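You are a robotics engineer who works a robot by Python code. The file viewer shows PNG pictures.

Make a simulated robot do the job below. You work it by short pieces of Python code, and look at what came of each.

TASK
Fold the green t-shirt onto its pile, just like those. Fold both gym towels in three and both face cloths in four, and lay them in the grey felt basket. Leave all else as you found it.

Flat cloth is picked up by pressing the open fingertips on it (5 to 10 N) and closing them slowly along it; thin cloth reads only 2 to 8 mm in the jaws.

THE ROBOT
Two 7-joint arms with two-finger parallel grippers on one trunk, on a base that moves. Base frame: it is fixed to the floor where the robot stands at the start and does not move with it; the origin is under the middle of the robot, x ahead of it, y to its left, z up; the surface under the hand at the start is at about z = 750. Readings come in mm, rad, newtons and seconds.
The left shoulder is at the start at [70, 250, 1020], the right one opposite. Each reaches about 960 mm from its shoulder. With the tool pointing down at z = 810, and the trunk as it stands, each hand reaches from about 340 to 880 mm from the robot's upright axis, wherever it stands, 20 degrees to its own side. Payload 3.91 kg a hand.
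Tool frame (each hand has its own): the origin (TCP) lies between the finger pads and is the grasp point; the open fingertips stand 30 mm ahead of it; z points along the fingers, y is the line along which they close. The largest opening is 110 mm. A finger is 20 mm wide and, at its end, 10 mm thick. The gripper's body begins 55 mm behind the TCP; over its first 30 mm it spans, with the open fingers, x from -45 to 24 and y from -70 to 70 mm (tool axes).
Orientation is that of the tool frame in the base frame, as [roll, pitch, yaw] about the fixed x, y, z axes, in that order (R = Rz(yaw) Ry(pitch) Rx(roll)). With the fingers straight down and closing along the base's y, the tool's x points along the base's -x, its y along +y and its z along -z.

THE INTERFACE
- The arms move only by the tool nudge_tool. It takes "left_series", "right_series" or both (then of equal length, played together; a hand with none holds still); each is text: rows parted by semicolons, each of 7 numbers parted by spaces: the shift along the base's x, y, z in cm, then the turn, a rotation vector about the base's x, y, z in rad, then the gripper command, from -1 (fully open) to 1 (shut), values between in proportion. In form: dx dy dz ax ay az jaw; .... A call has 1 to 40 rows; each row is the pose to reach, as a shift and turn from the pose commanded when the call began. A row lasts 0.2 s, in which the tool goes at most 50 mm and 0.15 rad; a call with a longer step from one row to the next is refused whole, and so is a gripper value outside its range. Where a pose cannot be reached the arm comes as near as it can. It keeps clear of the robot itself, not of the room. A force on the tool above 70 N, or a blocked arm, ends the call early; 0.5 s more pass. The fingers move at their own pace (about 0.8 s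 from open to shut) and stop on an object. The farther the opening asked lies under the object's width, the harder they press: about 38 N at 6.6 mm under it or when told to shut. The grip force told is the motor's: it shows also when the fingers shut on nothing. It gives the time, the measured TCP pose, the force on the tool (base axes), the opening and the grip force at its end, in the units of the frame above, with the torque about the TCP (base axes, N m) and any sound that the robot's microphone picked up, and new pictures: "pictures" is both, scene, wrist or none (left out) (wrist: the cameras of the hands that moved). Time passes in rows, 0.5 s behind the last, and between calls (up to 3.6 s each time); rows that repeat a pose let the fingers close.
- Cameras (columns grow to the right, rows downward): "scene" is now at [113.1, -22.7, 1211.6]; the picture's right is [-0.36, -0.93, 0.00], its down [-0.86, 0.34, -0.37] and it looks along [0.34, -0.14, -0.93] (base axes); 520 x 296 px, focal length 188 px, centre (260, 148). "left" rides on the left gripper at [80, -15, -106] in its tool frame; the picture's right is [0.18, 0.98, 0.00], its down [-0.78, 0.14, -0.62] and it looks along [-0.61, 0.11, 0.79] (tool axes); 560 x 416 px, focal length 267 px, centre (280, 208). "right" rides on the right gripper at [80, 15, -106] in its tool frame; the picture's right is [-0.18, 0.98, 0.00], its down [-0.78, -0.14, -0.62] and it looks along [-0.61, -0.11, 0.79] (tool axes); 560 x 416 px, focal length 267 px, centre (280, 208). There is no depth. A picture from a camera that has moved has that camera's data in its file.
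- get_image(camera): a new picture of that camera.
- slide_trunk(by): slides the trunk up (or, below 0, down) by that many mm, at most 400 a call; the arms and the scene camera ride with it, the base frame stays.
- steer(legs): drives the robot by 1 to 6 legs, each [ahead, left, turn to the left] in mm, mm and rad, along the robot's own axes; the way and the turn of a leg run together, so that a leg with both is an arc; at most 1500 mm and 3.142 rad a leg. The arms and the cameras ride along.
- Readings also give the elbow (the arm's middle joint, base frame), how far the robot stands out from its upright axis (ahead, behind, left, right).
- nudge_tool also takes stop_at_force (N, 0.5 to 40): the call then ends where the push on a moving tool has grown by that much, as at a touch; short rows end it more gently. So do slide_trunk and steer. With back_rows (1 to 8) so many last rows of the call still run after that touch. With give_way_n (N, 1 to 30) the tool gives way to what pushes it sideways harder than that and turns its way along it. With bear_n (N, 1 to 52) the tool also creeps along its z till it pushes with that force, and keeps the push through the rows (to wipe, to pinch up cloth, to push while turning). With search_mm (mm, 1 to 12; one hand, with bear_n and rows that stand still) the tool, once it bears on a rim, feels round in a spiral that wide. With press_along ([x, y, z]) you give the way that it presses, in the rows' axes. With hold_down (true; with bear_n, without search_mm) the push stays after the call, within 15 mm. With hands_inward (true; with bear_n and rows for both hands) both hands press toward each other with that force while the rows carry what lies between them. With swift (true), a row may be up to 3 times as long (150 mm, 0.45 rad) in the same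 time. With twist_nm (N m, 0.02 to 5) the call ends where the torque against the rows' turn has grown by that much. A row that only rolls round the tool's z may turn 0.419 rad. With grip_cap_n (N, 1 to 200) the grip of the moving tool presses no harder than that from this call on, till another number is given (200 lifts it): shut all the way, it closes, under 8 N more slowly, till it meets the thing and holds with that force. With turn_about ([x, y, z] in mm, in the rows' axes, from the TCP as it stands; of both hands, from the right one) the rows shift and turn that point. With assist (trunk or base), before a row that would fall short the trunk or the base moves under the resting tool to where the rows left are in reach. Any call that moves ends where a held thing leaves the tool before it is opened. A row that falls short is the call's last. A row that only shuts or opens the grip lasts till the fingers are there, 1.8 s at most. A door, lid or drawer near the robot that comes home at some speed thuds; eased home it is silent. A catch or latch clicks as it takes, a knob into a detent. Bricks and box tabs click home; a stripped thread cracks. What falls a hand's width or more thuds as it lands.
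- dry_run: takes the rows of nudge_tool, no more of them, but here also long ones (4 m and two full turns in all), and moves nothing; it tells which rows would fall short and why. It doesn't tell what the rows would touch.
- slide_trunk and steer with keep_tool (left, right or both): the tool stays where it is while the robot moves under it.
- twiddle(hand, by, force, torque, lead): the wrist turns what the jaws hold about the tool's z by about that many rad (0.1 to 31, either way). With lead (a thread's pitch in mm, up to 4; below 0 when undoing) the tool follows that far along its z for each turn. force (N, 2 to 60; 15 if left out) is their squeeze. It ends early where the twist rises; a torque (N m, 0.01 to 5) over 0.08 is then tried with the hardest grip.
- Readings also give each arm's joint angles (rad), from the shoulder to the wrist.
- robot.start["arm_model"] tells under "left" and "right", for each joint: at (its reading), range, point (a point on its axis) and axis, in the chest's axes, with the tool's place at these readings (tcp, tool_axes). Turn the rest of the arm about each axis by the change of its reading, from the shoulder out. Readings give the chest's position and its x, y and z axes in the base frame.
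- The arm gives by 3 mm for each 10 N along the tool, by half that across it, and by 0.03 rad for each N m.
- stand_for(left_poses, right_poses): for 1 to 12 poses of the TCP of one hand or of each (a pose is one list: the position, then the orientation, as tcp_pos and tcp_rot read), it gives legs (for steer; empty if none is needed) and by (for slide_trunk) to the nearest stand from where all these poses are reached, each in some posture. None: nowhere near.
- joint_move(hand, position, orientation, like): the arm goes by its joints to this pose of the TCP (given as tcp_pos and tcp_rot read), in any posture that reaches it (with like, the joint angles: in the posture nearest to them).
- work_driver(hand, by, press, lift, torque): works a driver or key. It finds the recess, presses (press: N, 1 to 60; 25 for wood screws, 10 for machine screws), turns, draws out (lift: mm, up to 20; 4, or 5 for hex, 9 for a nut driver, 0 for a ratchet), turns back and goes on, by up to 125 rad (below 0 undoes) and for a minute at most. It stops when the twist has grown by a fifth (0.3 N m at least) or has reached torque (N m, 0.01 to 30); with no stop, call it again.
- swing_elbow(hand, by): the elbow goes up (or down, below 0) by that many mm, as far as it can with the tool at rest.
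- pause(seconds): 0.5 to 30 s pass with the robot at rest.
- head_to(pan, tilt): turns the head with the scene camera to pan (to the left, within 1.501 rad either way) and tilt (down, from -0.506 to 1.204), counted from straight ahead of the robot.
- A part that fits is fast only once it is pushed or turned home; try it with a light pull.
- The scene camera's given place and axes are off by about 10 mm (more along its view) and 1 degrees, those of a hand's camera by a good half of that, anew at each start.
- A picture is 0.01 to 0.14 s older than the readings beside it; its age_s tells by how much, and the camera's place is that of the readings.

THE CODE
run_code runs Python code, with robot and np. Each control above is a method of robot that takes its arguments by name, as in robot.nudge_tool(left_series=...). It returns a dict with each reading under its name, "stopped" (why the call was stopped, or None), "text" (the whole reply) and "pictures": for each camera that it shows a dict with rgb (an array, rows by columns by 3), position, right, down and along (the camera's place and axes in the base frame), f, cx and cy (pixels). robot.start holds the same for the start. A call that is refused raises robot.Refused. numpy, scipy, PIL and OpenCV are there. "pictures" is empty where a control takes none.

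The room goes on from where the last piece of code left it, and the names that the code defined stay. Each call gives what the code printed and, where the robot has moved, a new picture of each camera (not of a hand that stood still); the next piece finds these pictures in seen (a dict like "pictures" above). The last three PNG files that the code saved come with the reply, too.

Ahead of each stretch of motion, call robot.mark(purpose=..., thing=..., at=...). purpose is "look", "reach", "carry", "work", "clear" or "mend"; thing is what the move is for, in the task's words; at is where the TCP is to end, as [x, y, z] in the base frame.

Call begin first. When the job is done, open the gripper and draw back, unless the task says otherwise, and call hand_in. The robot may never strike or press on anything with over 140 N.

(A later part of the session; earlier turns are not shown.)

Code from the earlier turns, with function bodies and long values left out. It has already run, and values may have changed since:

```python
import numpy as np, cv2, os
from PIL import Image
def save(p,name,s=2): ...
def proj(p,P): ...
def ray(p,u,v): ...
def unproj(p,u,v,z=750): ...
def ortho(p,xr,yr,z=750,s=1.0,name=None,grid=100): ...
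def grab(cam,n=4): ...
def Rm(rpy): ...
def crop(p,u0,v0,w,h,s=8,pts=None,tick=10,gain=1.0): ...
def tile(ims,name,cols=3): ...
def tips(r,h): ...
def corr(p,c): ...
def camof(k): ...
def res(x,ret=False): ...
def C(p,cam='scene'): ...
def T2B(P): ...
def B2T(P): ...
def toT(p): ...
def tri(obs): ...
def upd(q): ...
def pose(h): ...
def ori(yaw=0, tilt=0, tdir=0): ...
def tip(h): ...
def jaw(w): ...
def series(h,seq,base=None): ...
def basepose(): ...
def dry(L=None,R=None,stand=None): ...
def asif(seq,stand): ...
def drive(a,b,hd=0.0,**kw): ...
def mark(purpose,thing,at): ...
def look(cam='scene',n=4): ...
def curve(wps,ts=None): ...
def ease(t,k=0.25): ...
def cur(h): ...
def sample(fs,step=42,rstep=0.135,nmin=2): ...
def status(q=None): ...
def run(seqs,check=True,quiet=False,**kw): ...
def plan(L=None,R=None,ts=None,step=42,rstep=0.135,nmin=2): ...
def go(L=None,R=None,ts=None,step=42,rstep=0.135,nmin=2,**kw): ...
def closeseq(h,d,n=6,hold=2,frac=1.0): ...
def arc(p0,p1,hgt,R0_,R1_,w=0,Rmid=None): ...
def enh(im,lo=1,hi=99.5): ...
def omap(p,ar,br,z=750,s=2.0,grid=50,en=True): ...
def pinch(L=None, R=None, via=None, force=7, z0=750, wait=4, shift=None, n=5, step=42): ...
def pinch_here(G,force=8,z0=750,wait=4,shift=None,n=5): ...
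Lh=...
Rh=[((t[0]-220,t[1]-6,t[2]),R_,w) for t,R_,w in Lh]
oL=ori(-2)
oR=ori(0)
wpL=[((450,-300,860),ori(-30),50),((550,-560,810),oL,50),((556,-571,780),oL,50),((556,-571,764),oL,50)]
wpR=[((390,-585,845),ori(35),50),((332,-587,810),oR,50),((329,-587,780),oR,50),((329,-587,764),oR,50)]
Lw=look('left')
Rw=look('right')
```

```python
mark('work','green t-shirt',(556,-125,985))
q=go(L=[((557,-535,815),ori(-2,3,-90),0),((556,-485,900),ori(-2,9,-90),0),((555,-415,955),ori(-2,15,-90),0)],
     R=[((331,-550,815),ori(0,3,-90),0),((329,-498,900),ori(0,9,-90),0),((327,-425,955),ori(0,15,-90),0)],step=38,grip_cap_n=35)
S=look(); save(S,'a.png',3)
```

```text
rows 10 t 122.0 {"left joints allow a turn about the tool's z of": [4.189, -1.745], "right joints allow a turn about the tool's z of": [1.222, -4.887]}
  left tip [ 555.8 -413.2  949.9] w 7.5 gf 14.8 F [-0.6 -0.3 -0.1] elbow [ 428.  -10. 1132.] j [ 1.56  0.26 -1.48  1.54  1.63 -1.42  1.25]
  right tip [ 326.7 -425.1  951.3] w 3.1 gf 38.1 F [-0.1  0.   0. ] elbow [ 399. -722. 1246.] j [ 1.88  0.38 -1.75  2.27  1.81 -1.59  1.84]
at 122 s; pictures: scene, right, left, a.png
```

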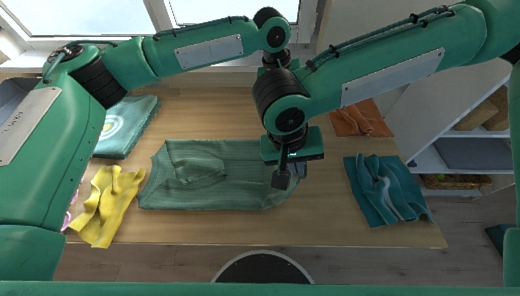

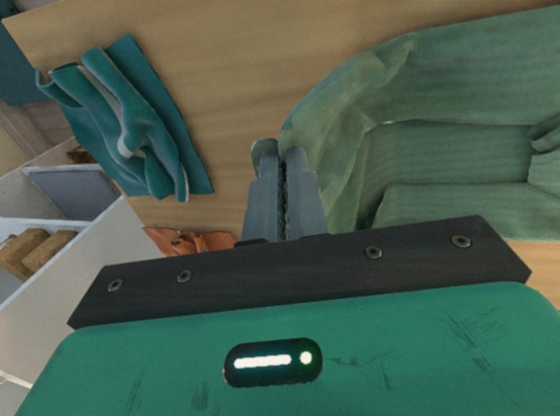

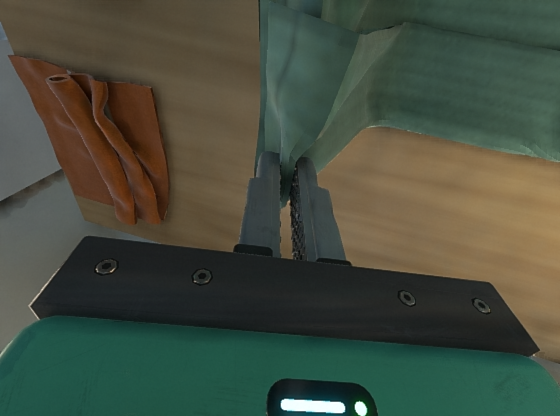

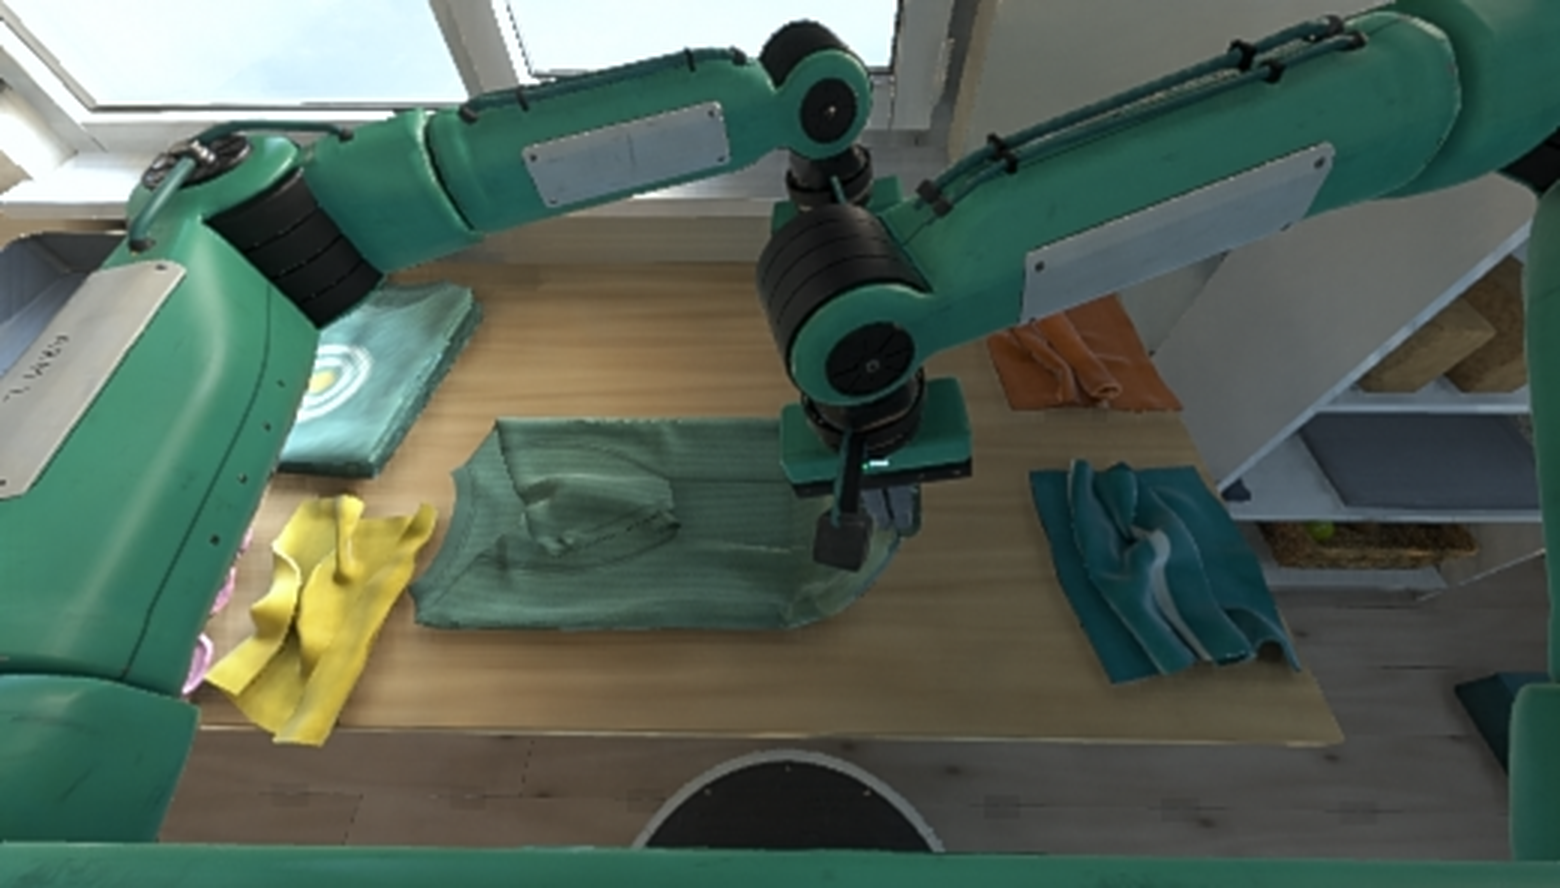

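```python
bp=basepose(); drive(bp[0],bp[1]+280,bp[2]); status()
q=go(L=[((553,-75,895),ori(-2,24,-90),0),((552,-28,825),ori(-2,32,-90),0),((552,-14,780),ori(-2,36,-90),0)],
     R=[((323,-80,895),ori(0,24,-90),0),((323,-25,825),ori(0,32,-90),0),((323,-6,780),ori(0,36,-90),0)],step=36)
S=look(); Lw=look('left'); Rw=look('right'); omap(S,(230,750),(-450,180),s=2).save('a.png')
```

```text
drive None [-33.588 -64.832   0.005]
  left tip [ 555.7 -136.9  950.3] w 7.5 gf 13.8 F [-0.1  0.3 -0.1] elbow [ 427.  266. 1132.] j [ 1.56  0.25 -1.48  1.54  1.63 -1.42  1.25]
  right tip [ 327.3 -148.9  951.5] w 3.1 gf 38.5 F [ 0.2  0.2 -0.2] elbow [ 400. -446. 1246.] j [ 1.88  0.38 -1.75  2.27  1.81 -1.59  1.84]
rows 9 t 128.4 {"left joints allow a turn about the tool's z of": [3.665, -2.094], "right joints allow a turn about the tool's z of": [1.047, -4.887]}
  left tip [552.2 -14.1 780.6] w 7.5 gf 14.5 F [-0.2  0.1  0.5] elbow [ 335.  413. 1002.] j [ 1.15  0.66 -1.44  1.67  1.61 -0.97  0.83]
  right tip [323.5  -6.6 780. ] w 3.1 gf 38.0 F [-0.2  0.4  0. ] elbow [ 418. -192. 1133.] j [ 1.59 -0.27 -2.05  1.66  1.76 -1.68  1.9 ]
at 129 s; pictures: scene, right, left, a.png
```

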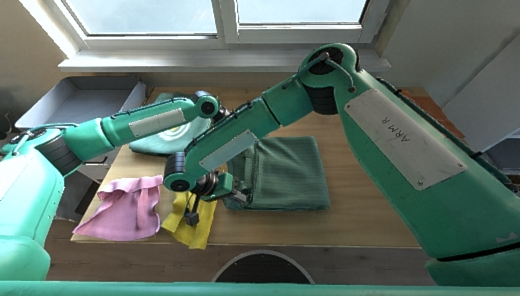

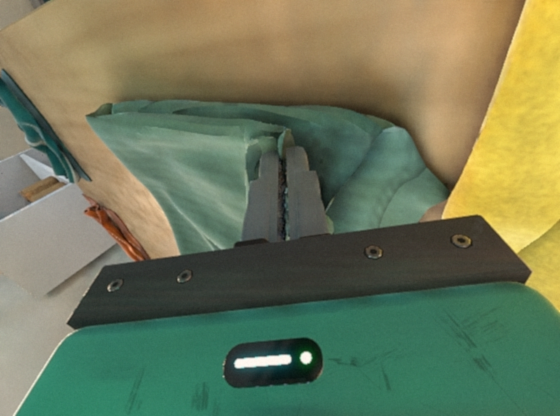

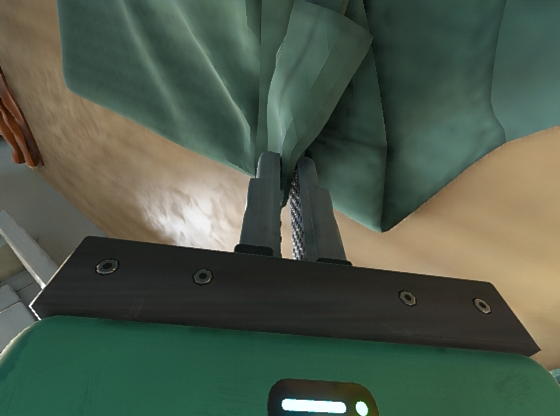

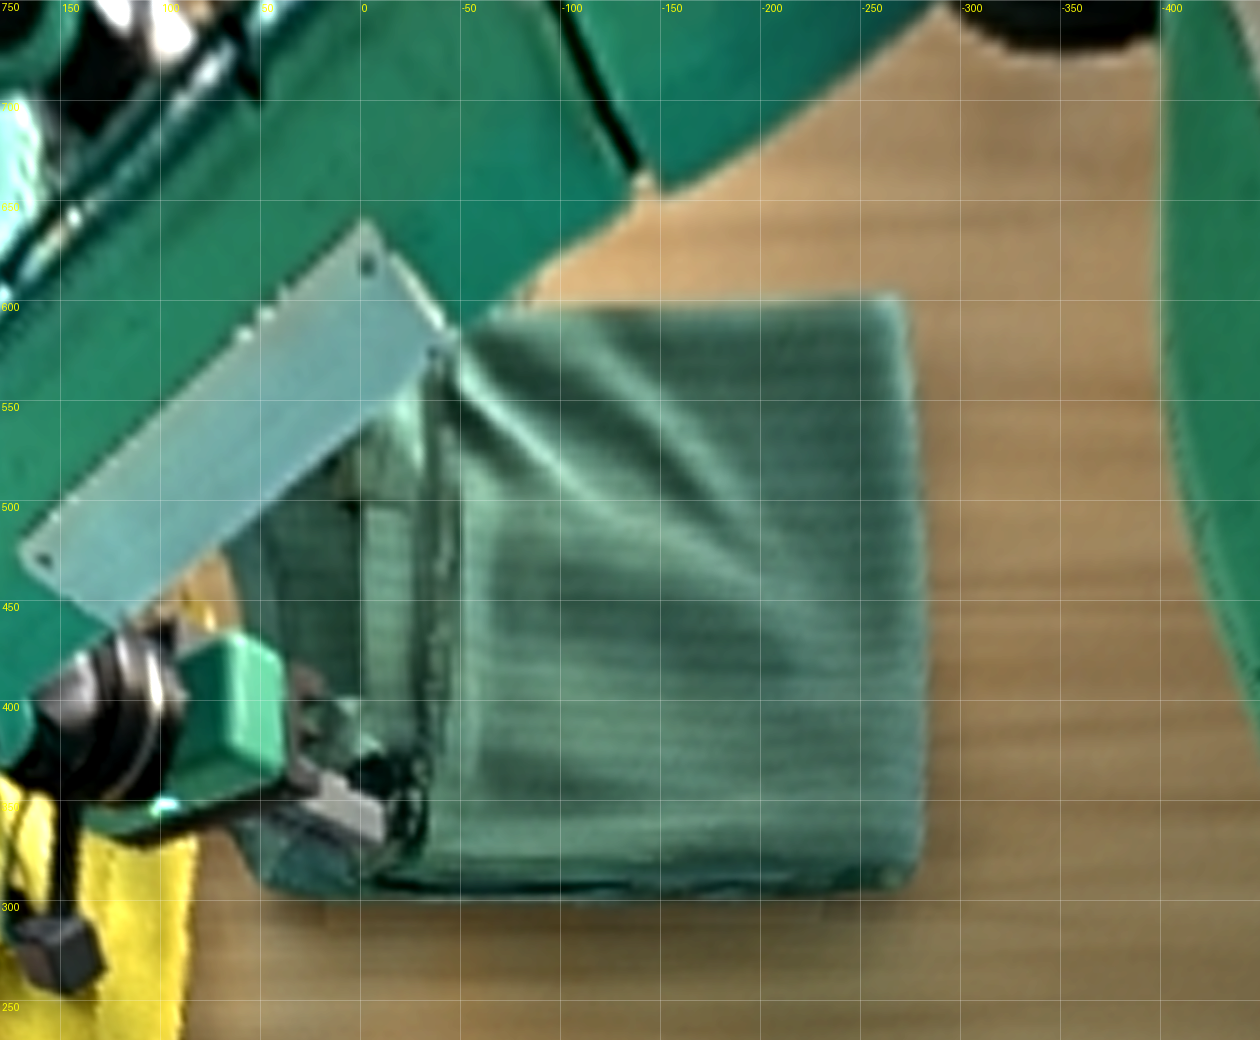

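```python
mark('work','green t-shirt',(552,58,830))
def rel(a,b,y):
    return [((a,b+2,776),ori(y,35,-90),0),((a,b+4,775),ori(y,33,-90),14),((a,b+6,775),ori(y,29,-90),26),((a,b+9,774),ori(y,24,-90),34)]
s={'left':rel(553,-14,-2),'right':rel(323,-6,0)}
p=sample({'left':curve([s['left'][-1],((553,25,766),ori(-2,8,-90),34),((553,66,762),ori(-2),32),((553,70,785),ori(-2),36),((552,40,812),ori(-2),48)]),
          'right':curve([s['right'][-1],((323,28,766),ori(0,8,-90),32),((323,58,763),ori(0),30),((323,60,785),ori(0),36),((325,35,812),ori(0),48)])},step=22,rstep=0.1)
q=run({h:s[h]+p[h] for h in s})
S=look(); Lw=look('left'); Rw=look('right'); omap(S,(230,750),(-450,180),s=1.6).save('a.png')
tile([omap(Lw,(430,640),(-120,130),z=758,s=3),omap(Rw,(240,450),(-120,130),z=758,s=3)],'b.png',2)
```

```text
rows 15 t 132.8 {"left joints allow a turn about the tool's z of": [4.014, -1.92], "right joints allow a turn about the tool's z of": [1.047, -4.887]}
  left tip [552.   39.3 811.9] w 46.2 gf 0.0 F [-0.3  0.   0.4] elbow [ 385.  369. 1080.] j [ 1.41  0.52 -1.62  1.68  1.42 -1.45  1.13]
  right tip [324.2  35.1 812.4] w 46.9 gf 0.0 F [-0.3  0.2 -0.2] elbow [ 437. -300. 1143.] j [ 1.6   0.01 -1.88  1.96  1.47 -1.28  1.97]
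at 133 s; pictures: scene, right, left, a.png, b.png
```

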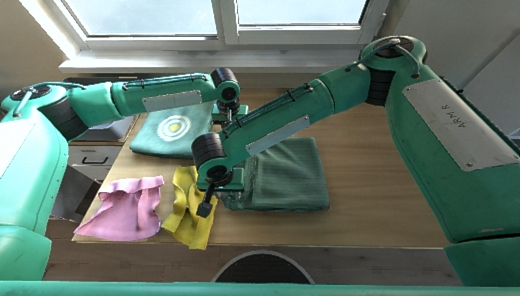

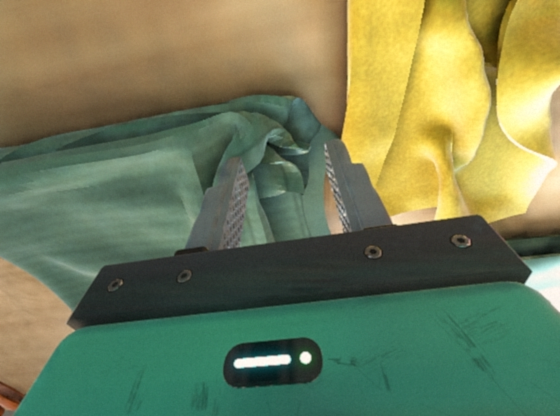

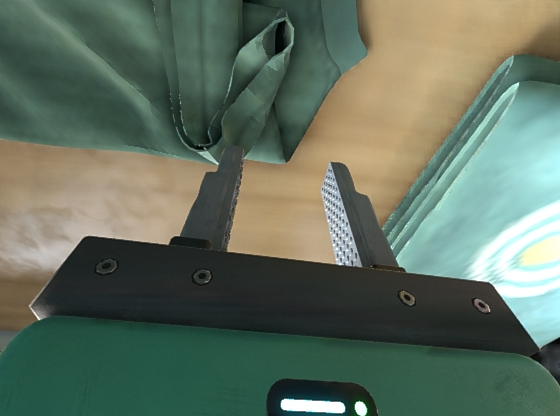

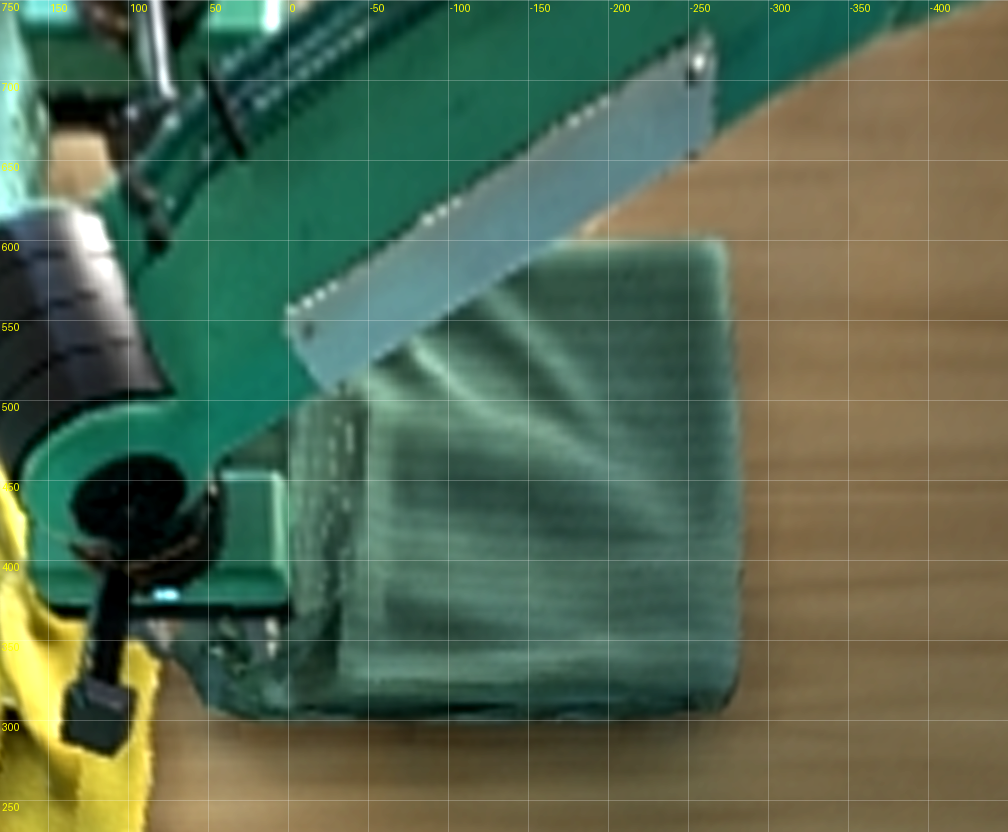

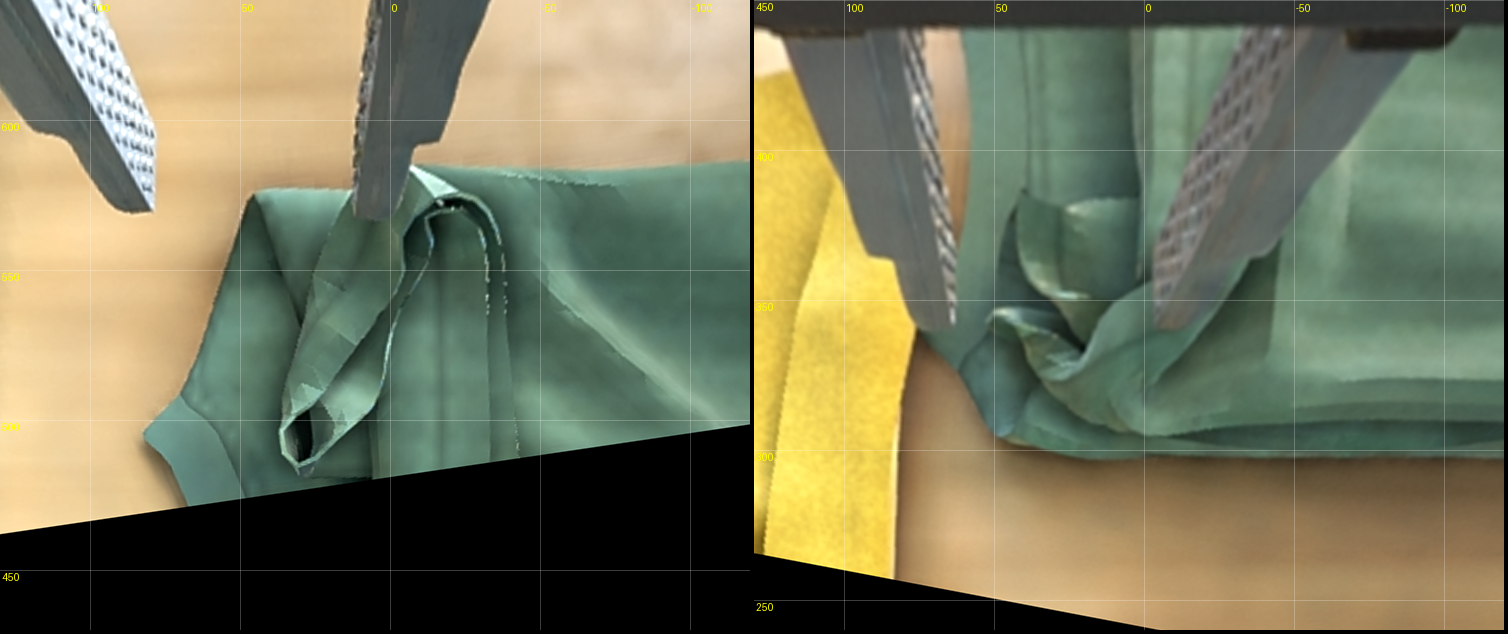

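```python
mark('mend','green t-shirt',(490,60,787))
o1=ori(-90,12,90)
p=plan(L=[((525,-30,812),ori(-50,6,90),80),((493,-72,790),o1,96),((492,-68,762),o1,96)],R=[((305,30,820),ori(0),48),((292,28,825),ori(0),48),((290,28,825),ori(0),48)],ts=[0,.5,.85,1])
p2=sample({'left':curve([p['left'][-1],((492,-45,759),o1,96),((492,10,759),ori(-90,6,90),96),((492,62,757),ori(-90),96),((494,66,785),ori(-90),90),((505,50,815),ori(-75),70)])},step=20)
q=run({'left':p['left']+p2['left'],'right':p['right']+[p['right'][-1]]*len(p2['left'])})
S=look(); Lw=look('left'); Rw=look('right')
tile([omap(Lw,(280,640),(-130,130),z=758,s=2.6),omap(Rw,(180,540),(-130,130),z=758,s=2.6)],'b.png',2)
```

```text
rows 39 t 141.1 {"left joints allow a turn about the tool's z of": [2.967, -2.967], "right joints allow a turn about the tool's z of": [0.873, -5.061]}
  left tip [505.1  50.2 815.2] w 70.4 gf 0.1 F [0.  0.1 0. ] elbow [ 375.  393. 1102.] j [ 1.48  0.6  -1.72  1.85  1.44 -1.4  -0.04]
  right tip [290.3  28.4 825. ] w 46.9 gf 0.1 F [-0.4  0.1  0. ] elbow [ 437. -294. 1152.] j [ 1.63 -0.   -1.86  2.05  1.48 -1.29  2.07]
at 141 s; pictures: scene, right, left, b.png
```

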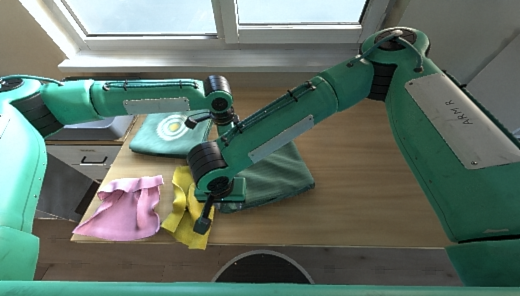

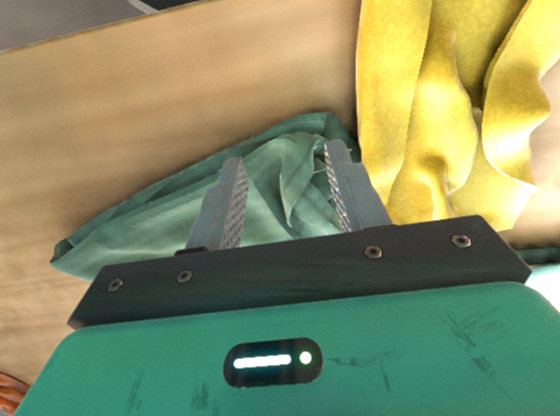

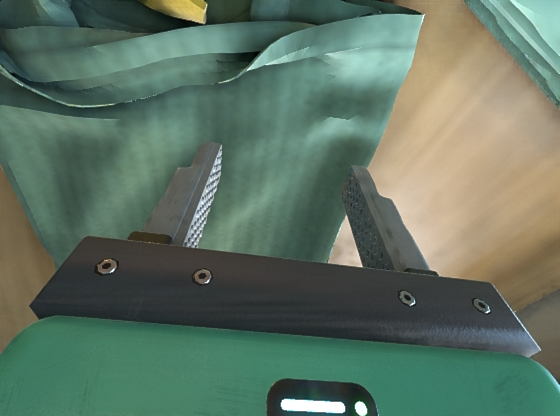

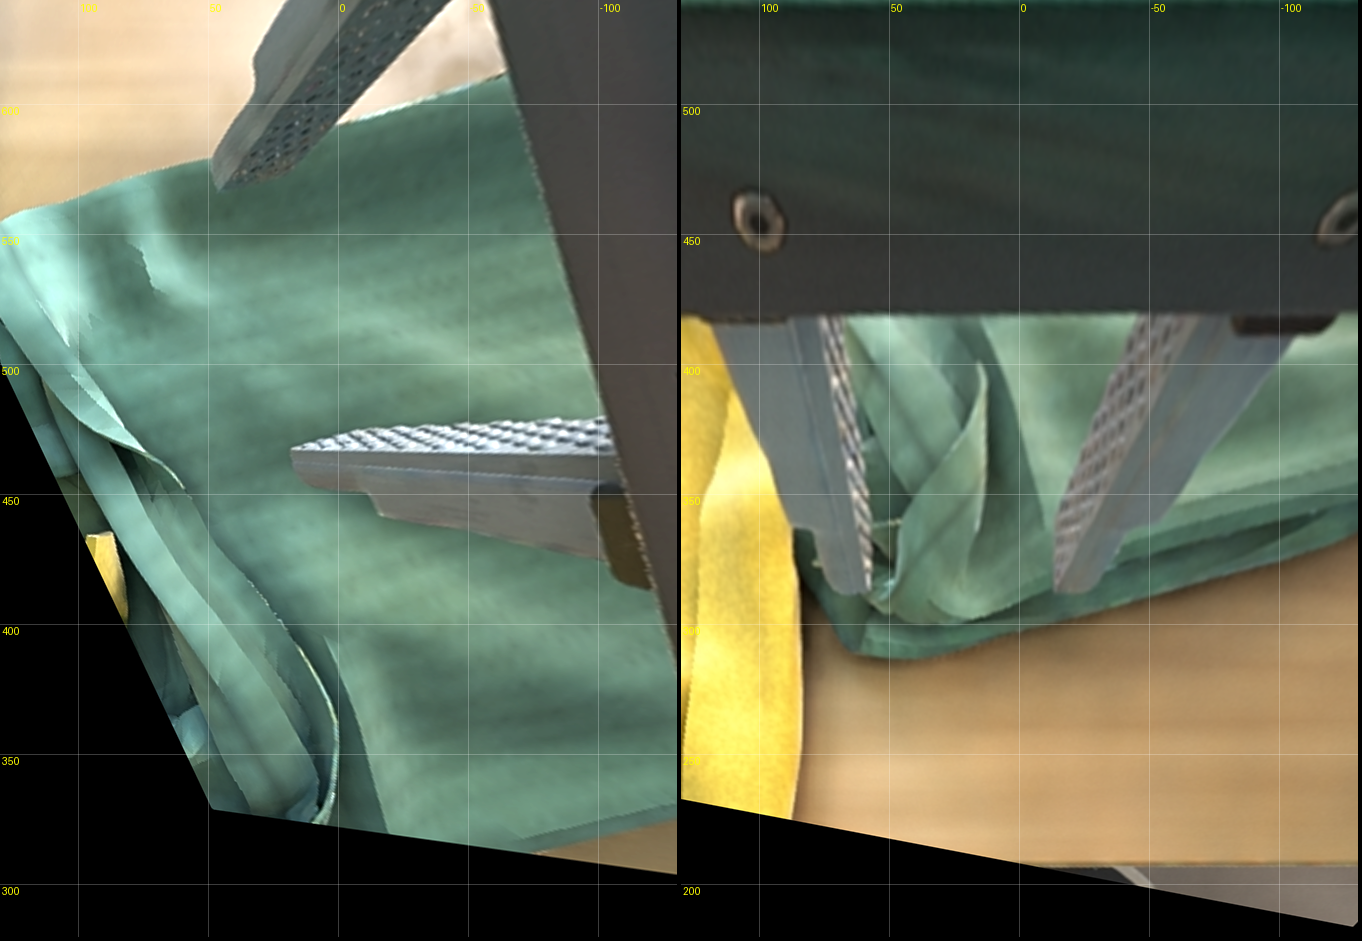

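```python
save(Lw,'a.png',3); save(Rw,'b.png',2); omap(S,(230,750),(-350,300),s=1.8).save('c.png')
```

```text
at 141 s; pictures: a.png, b.png, c.png
```

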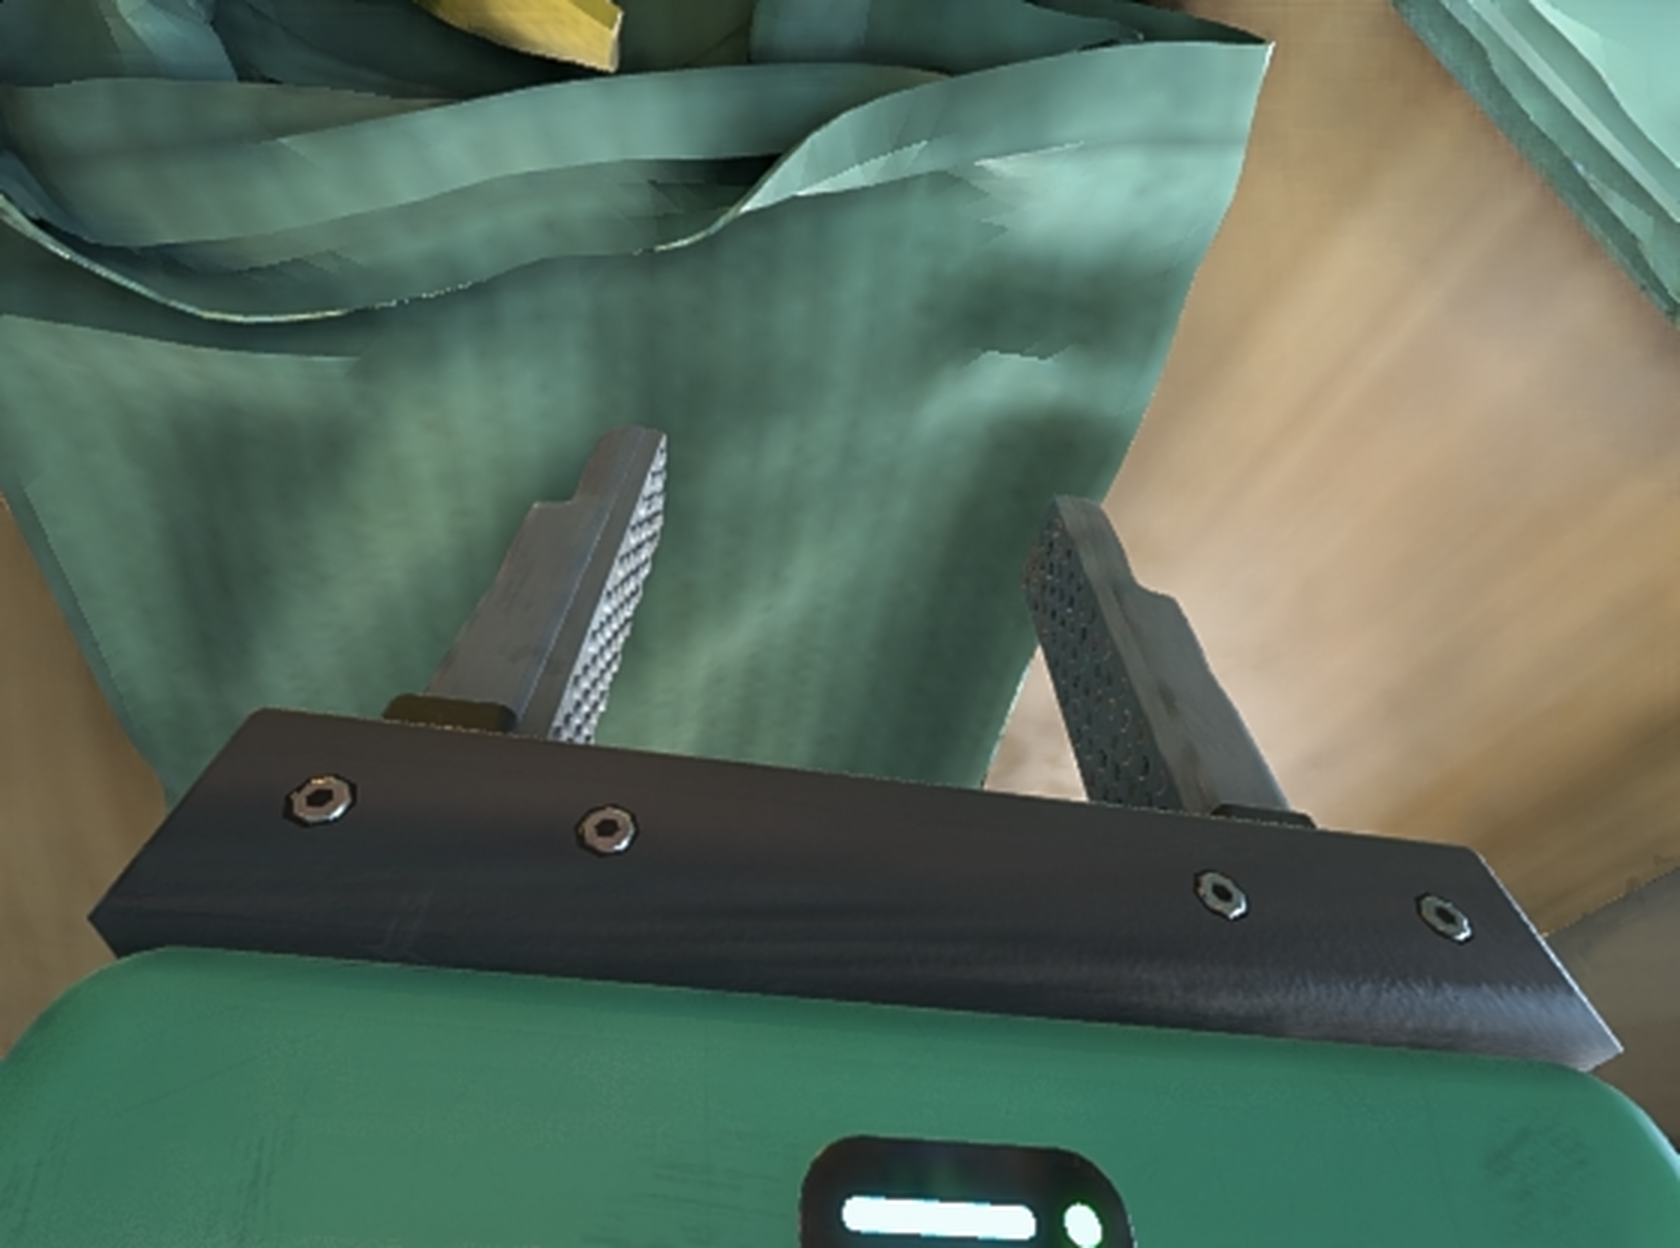

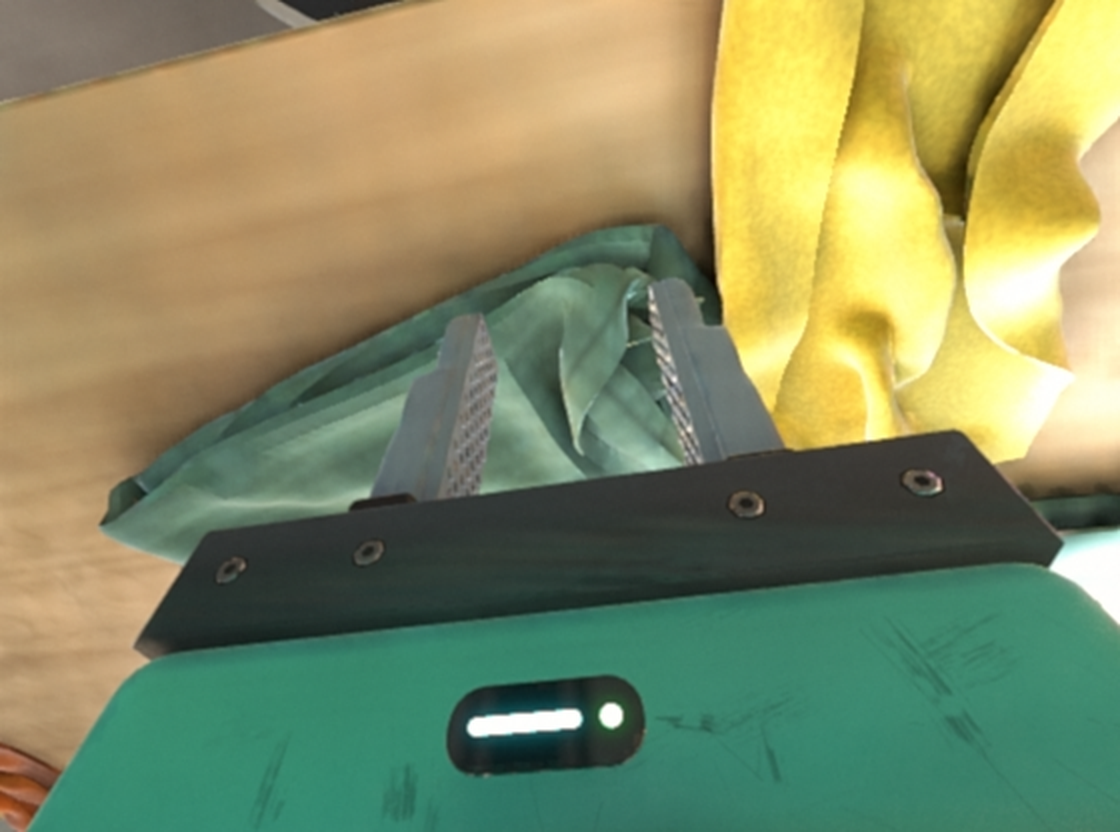

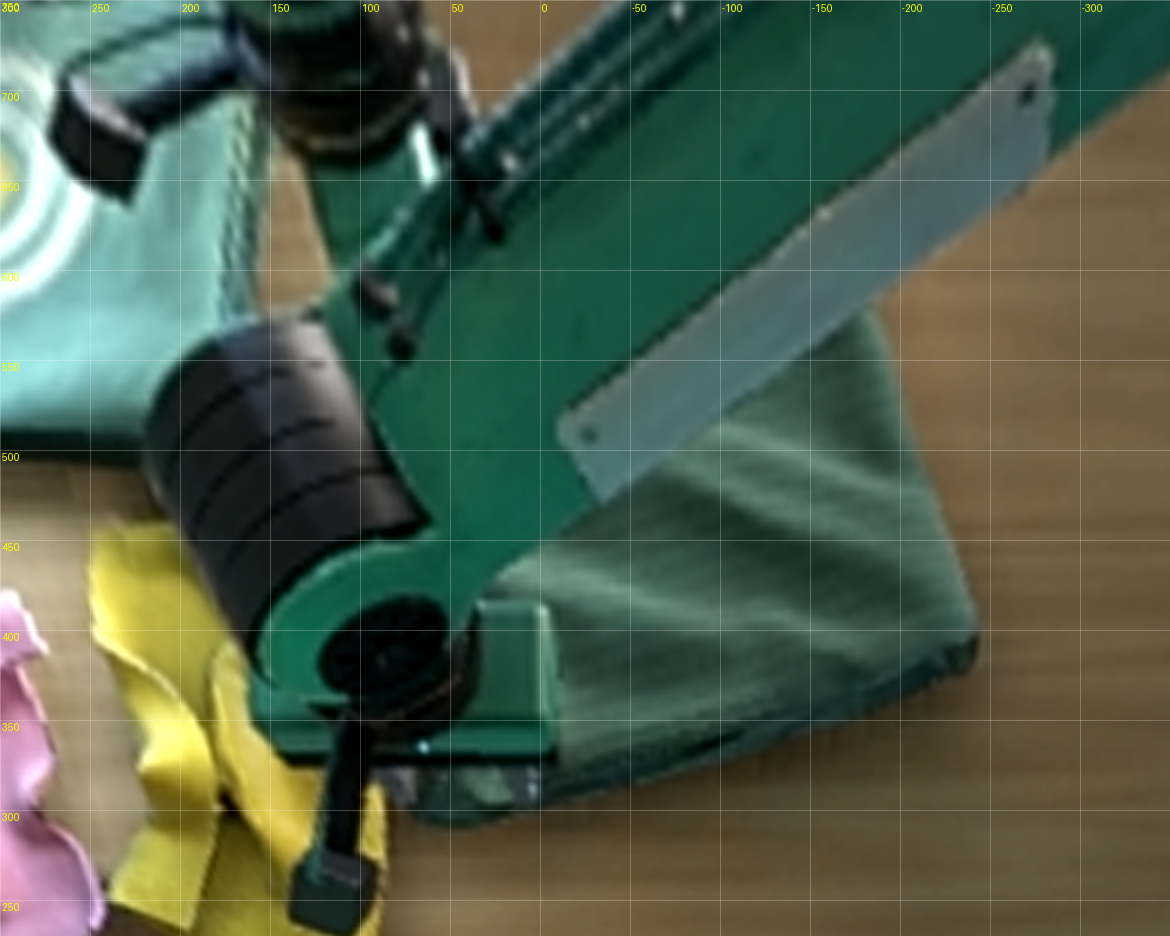

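```python
def handcam(h,t,R_):
    sg=-1 if h=='left' else 1; P=np.asarray(t,float)-R_[:,2]*30
    p={'position':P+R_@[80,15*sg,-106],'right':R_@[-0.18*sg,0.98,0],'down':R_@[-0.78,-0.14*sg,-0.62],'along':R_@[-0.61,-0.11*sg,0.79],'f':267,'cx':280,'cy':208}
    return p
pc=handcam('left',(584.6,-109.7,770),ori(90,38,180)); print(pc['position'])
for uv in[(480,140),(440,190),(460,240),(420,260),(510,110)]:
    d=ray(pc,*uv); d/=np.linalg.norm(d); print(uv,d.round(2),np.degrees(np.arctan2(d[1],d[0])).round(),unproj(pc,*uv,z=0).round())
cL=[((100,-20,800),ori(-90,60,0),70),((150,-20,752),ori(-90,88,0),70),((195,-20,755),ori(-90,88,0),0),((260,-20,900),ori(-90,50,0),0),((330,-20,1090),ori(-90,10,0),0)]
cR=[((t[0],t[1]-220,t[2]),ori(90,tl,0),w) for (t,_,w),tl in zip(cL,(60,88,88,50,10))]
for st in[(-250,-130,0,0),(-300,-130,0,0),(-350,-130,0,0),(-250,-130,0,100)]: print(st,dry(cL,cR,st)['text'])
pL=[((500,410,1090),ori(-90,0,0),0),((650,402,990),ori(-90,12,180),0),((785,397,795),ori(-90,18,180),0),((830,397,790),ori(-90,12,0),30)]
pR=[((t[0]-13,t[1]-220,t[2]),ori(90,*tl),w) for (t,_,w),tl in zip(pL,((0,0),(12,180),(18,180),(12,0)))]
for st in[(0,290,0,0),(30,290,0,0),(30,290,0,-80),(60,290,0,0)]: print(st,dry(pL,pR,st)['text'])
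```

```text
[ 680.15  -189.7    867.935]
(480, 140) [-0.96  0.22 -0.2 ] 167.0 [-3570.   773.     0.]
(440, 190) [-0.9   0.38 -0.2 ] 157.0 [-3263.  1492.     0.]
(460, 240) [-0.87  0.48 -0.07] 151.0 [-10953.   6192.      0.]
(420, 260) [-0.81  0.58 -0.11] 144.0 [-5667.  4390.     0.]
(510, 110) [-0.98  0.12 -0.18] 173.0 [-4040.   405.     0.]
(-250, -130, 0, 0) left hand would fall short: row 1, 2, 3, 4 (row 1: the arm would meet the robot's body; short by 24.0 mm and 0.122 rad; another posture of the arm reaches the last pose; with assist the robot looks for a place from which the rows are in reach)
right hand would fall short: row 1, 2, 3, 4 (row 1: the arm would meet the robot's body; short by 56.0 mm and 0.489 rad; another posture of the arm reaches the last pose; with assist the robot looks for a place from which the rows are in reach)
(-300, -130, 0, 0) right hand would fall short: row 2, 3 (row 2: joint 3, 6 at its end (1 is at the shoulder); short by 66.0 mm and 0.471 rad; another posture of the arm reaches the last pose; with assist the robot looks for a place from which the rows are in reach)
(-350, -130, 0, 0) every row is in reach
(-250, -130, 0, 100) right hand would fall short: row 1, 2, 3, 4 (row 1: joint 3, 6 at its end (1 is at the shoulder); short by 24.0 mm and 0.175 rad; another posture of the arm reaches the last pose; with assist the robot looks for a place from which the rows are in reach)
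(0, 290, 0, 0) left hand would fall short: row 3, 4 (row 3: the arm is stretched; short by 44.0 mm and 0.017 rad; another posture of the arm reaches the last pose; with assist the robot looks for a place from which the rows are in reach)
right hand would fall short: row 3, 4 (row 3: the arm is stretched; short by 28.0 mm and 0.017 rad; another posture of the arm reaches the last pose; with assist the robot looks for a place from which the rows are in reach)
(30, 290, 0, 0) left hand would fall short: row 3 (row 3: the arm is stretched; short by 5.0 mm and 0.0 rad; another posture of the arm reaches the last pose; with assist the robot looks for a place from which the rows are in reach)
(30, 290, 0, -80) every row is in reach
(60, 290, 0, 0) every row is in reach
at 141 s; pictures: scene
```

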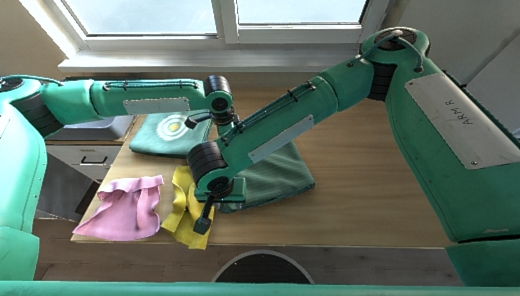

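```python
def pk(c,hd,s_,t_):
    h_=np.radians(hd); return np.array([c[0]+s_*np.cos(h_)+t_*np.sin(h_), c[1]+s_*np.sin(h_)-t_*np.cos(h_)])
key=[((466,-53),106.6),((452,-128),116),((400,-150),146),((311,-135),180)]
zs=758
kL=[((*pk(c,hd,-30,102),zs),ori(hd-180),50) for c,hd in key]
kR=[((*pk(c,hd,-30,-102),zs),ori(hd-90),60) for c,hd in key]
print(np.round([k[0] for k in kL]),np.round([k[0] for k in kR]))
sl={'left':curve(kL,[0,.25,.58,1]),'right':curve(kR,[0,.25,.58,1])}
p=sample(sl,step=22,rstep=0.085); print(len(p['left']),dry(p['left'],p['right'])['text'])
up=lambda k,d:(np.array(k[0])+[0,0,d],k[1],k[2])
mark('reach','green t-shirt',up(kL[0],30)[0])
q=go(L=[up(kL[0],42),up(kL[0],6)],R=[up(kR[0],42),up(kR[0],6)],ts=[0,.72,1],quiet=True)
mark('carry','green t-shirt',up(kL[-1],30)[0])
q=run({h:[sl[h](0)]*4+p[h] for h in sl},bear_n=4)
S=look(); omap(S,(100,700),(-400,250),s=1.6).save('a.png')
```

```text
[[ 572.  -53.  758.]
 [ 557. -110.  758.]
 [ 482.  -82.  758.]
 [ 341.  -33.  758.]] [[ 377. -111.  758.]
 [ 373. -200.  758.]
 [ 368. -251.  758.]
 [ 341. -237.  758.]]
25 every row is in reach
rows 29 t 150.9 {"left joints allow a turn about the tool's z of": [4.887, -1.571], "right joints allow a turn about the tool's z of": [3.142, -3.142]}
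  left tip [341.9 -34.  755.4] w 50.0 gf 0.9 F [ 1.7 -1.3  4.3] elbow [ 379.  334. 1002.] j [ 1.19  0.43 -1.69  2.13  1.13 -1.52  1.73]
  right tip [ 341.2 -237.6  758.9] w 58.8 gf 0.0 F [ 0.8 -0.2  3.5] elbow [ 357. -556. 1168.] j [ 1.69  0.68 -2.26  2.3   1.2  -1.06  0.12]
at 152 s; pictures: scene, right, left, a.png
```

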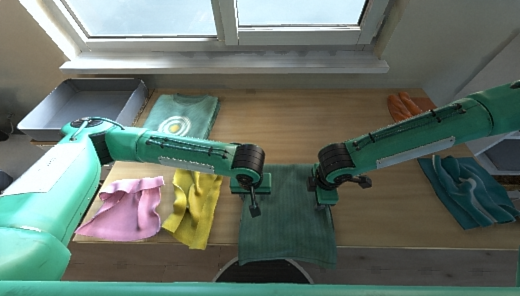

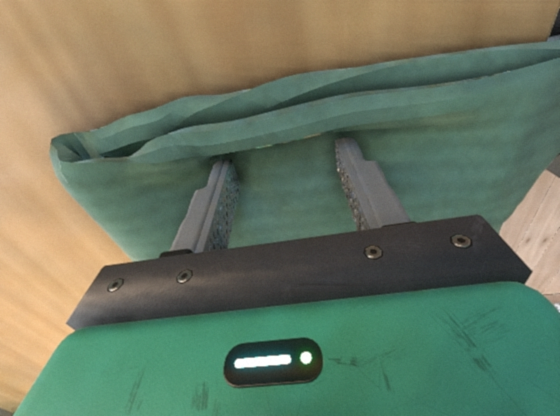

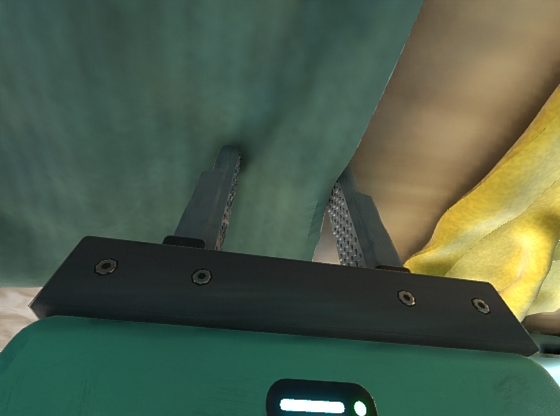

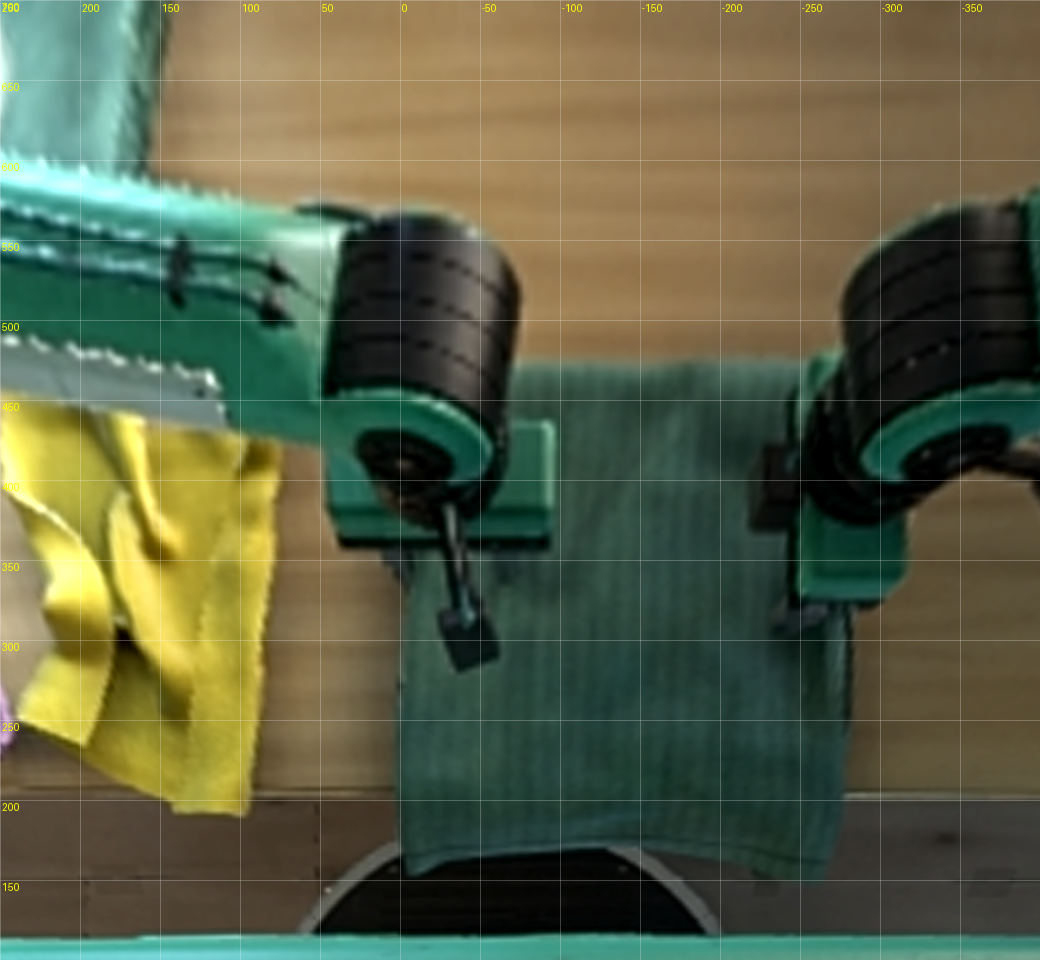

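```python
mark('reach','green t-shirt',(95,-25,755))
q=go(L=[((343,-33,790),ori(-3),55),((425,45,850),ori(-50,28,0),70)],R=[((343,-237,790),ori(90),62),((425,-180,850),ori(90,28,0),70)],quiet=True)
bp=basepose(); drive(-360,-137,0); status()
oL=ori(-90,85,0); oR=ori(90,85,0)
q=go(L=[((108,-26,800),ori(-80,60,0),80),((110,-25,750),oL,80)],R=[((108,-250,800),ori(90,60,0),80),((110,-248,750),oR,80)])
S=look(); Lw=look('left'); Rw=look('right')
tile([Image.fromarray(Lw['rgb']).rotate(90,expand=True).resize((832,1120)),Image.fromarray(Rw['rgb']).rotate(-90,expand=True).resize((832,1120))],'a.png',2); save(S,'b.png',3)
```

```text
drive None [-364.389 -134.523    0.005]
  left tip [ 90.9 -25.8 849.3] w 70.0 gf 0.0 F [ 0.3 -1.2  0.3] elbow [  37.  334. 1120.] j [ 1.52  0.63 -1.86  2.37  0.83 -1.49  0.96]
  right tip [  91.  -251.   849.2] w 71.1 gf 0.1 F [-0.2  0.2 -0.2] elbow [  50. -580. 1202.] j [ 1.77  0.55 -2.12  2.37  0.87 -1.31  0.43]
rows 13 t 160.4 {"left joints allow a turn about the tool's z of": [3.665, -2.793], "right joints allow a turn about the tool's z of": [2.793, -3.665]}
  left tip [110.1 -25.2 749.2] w 78.9 gf 0.1 F [ 1.7 -2.1  1.1] elbow [ 30. 258. 963.] j [ 1.11  0.4  -2.34  2.04 -0.6  -1.96  0.59]
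  right tip [ 110.4 -248.1  748.9] w 80.9 gf 0.1 F [ 0.1 -0.1 -0.8] elbow [  10. -552.  943.] j [ 1.03  0.46 -2.24  2.04 -0.68 -1.91  0.51]
at 160 s; pictures: scene, right, left, a.png, b.png
```

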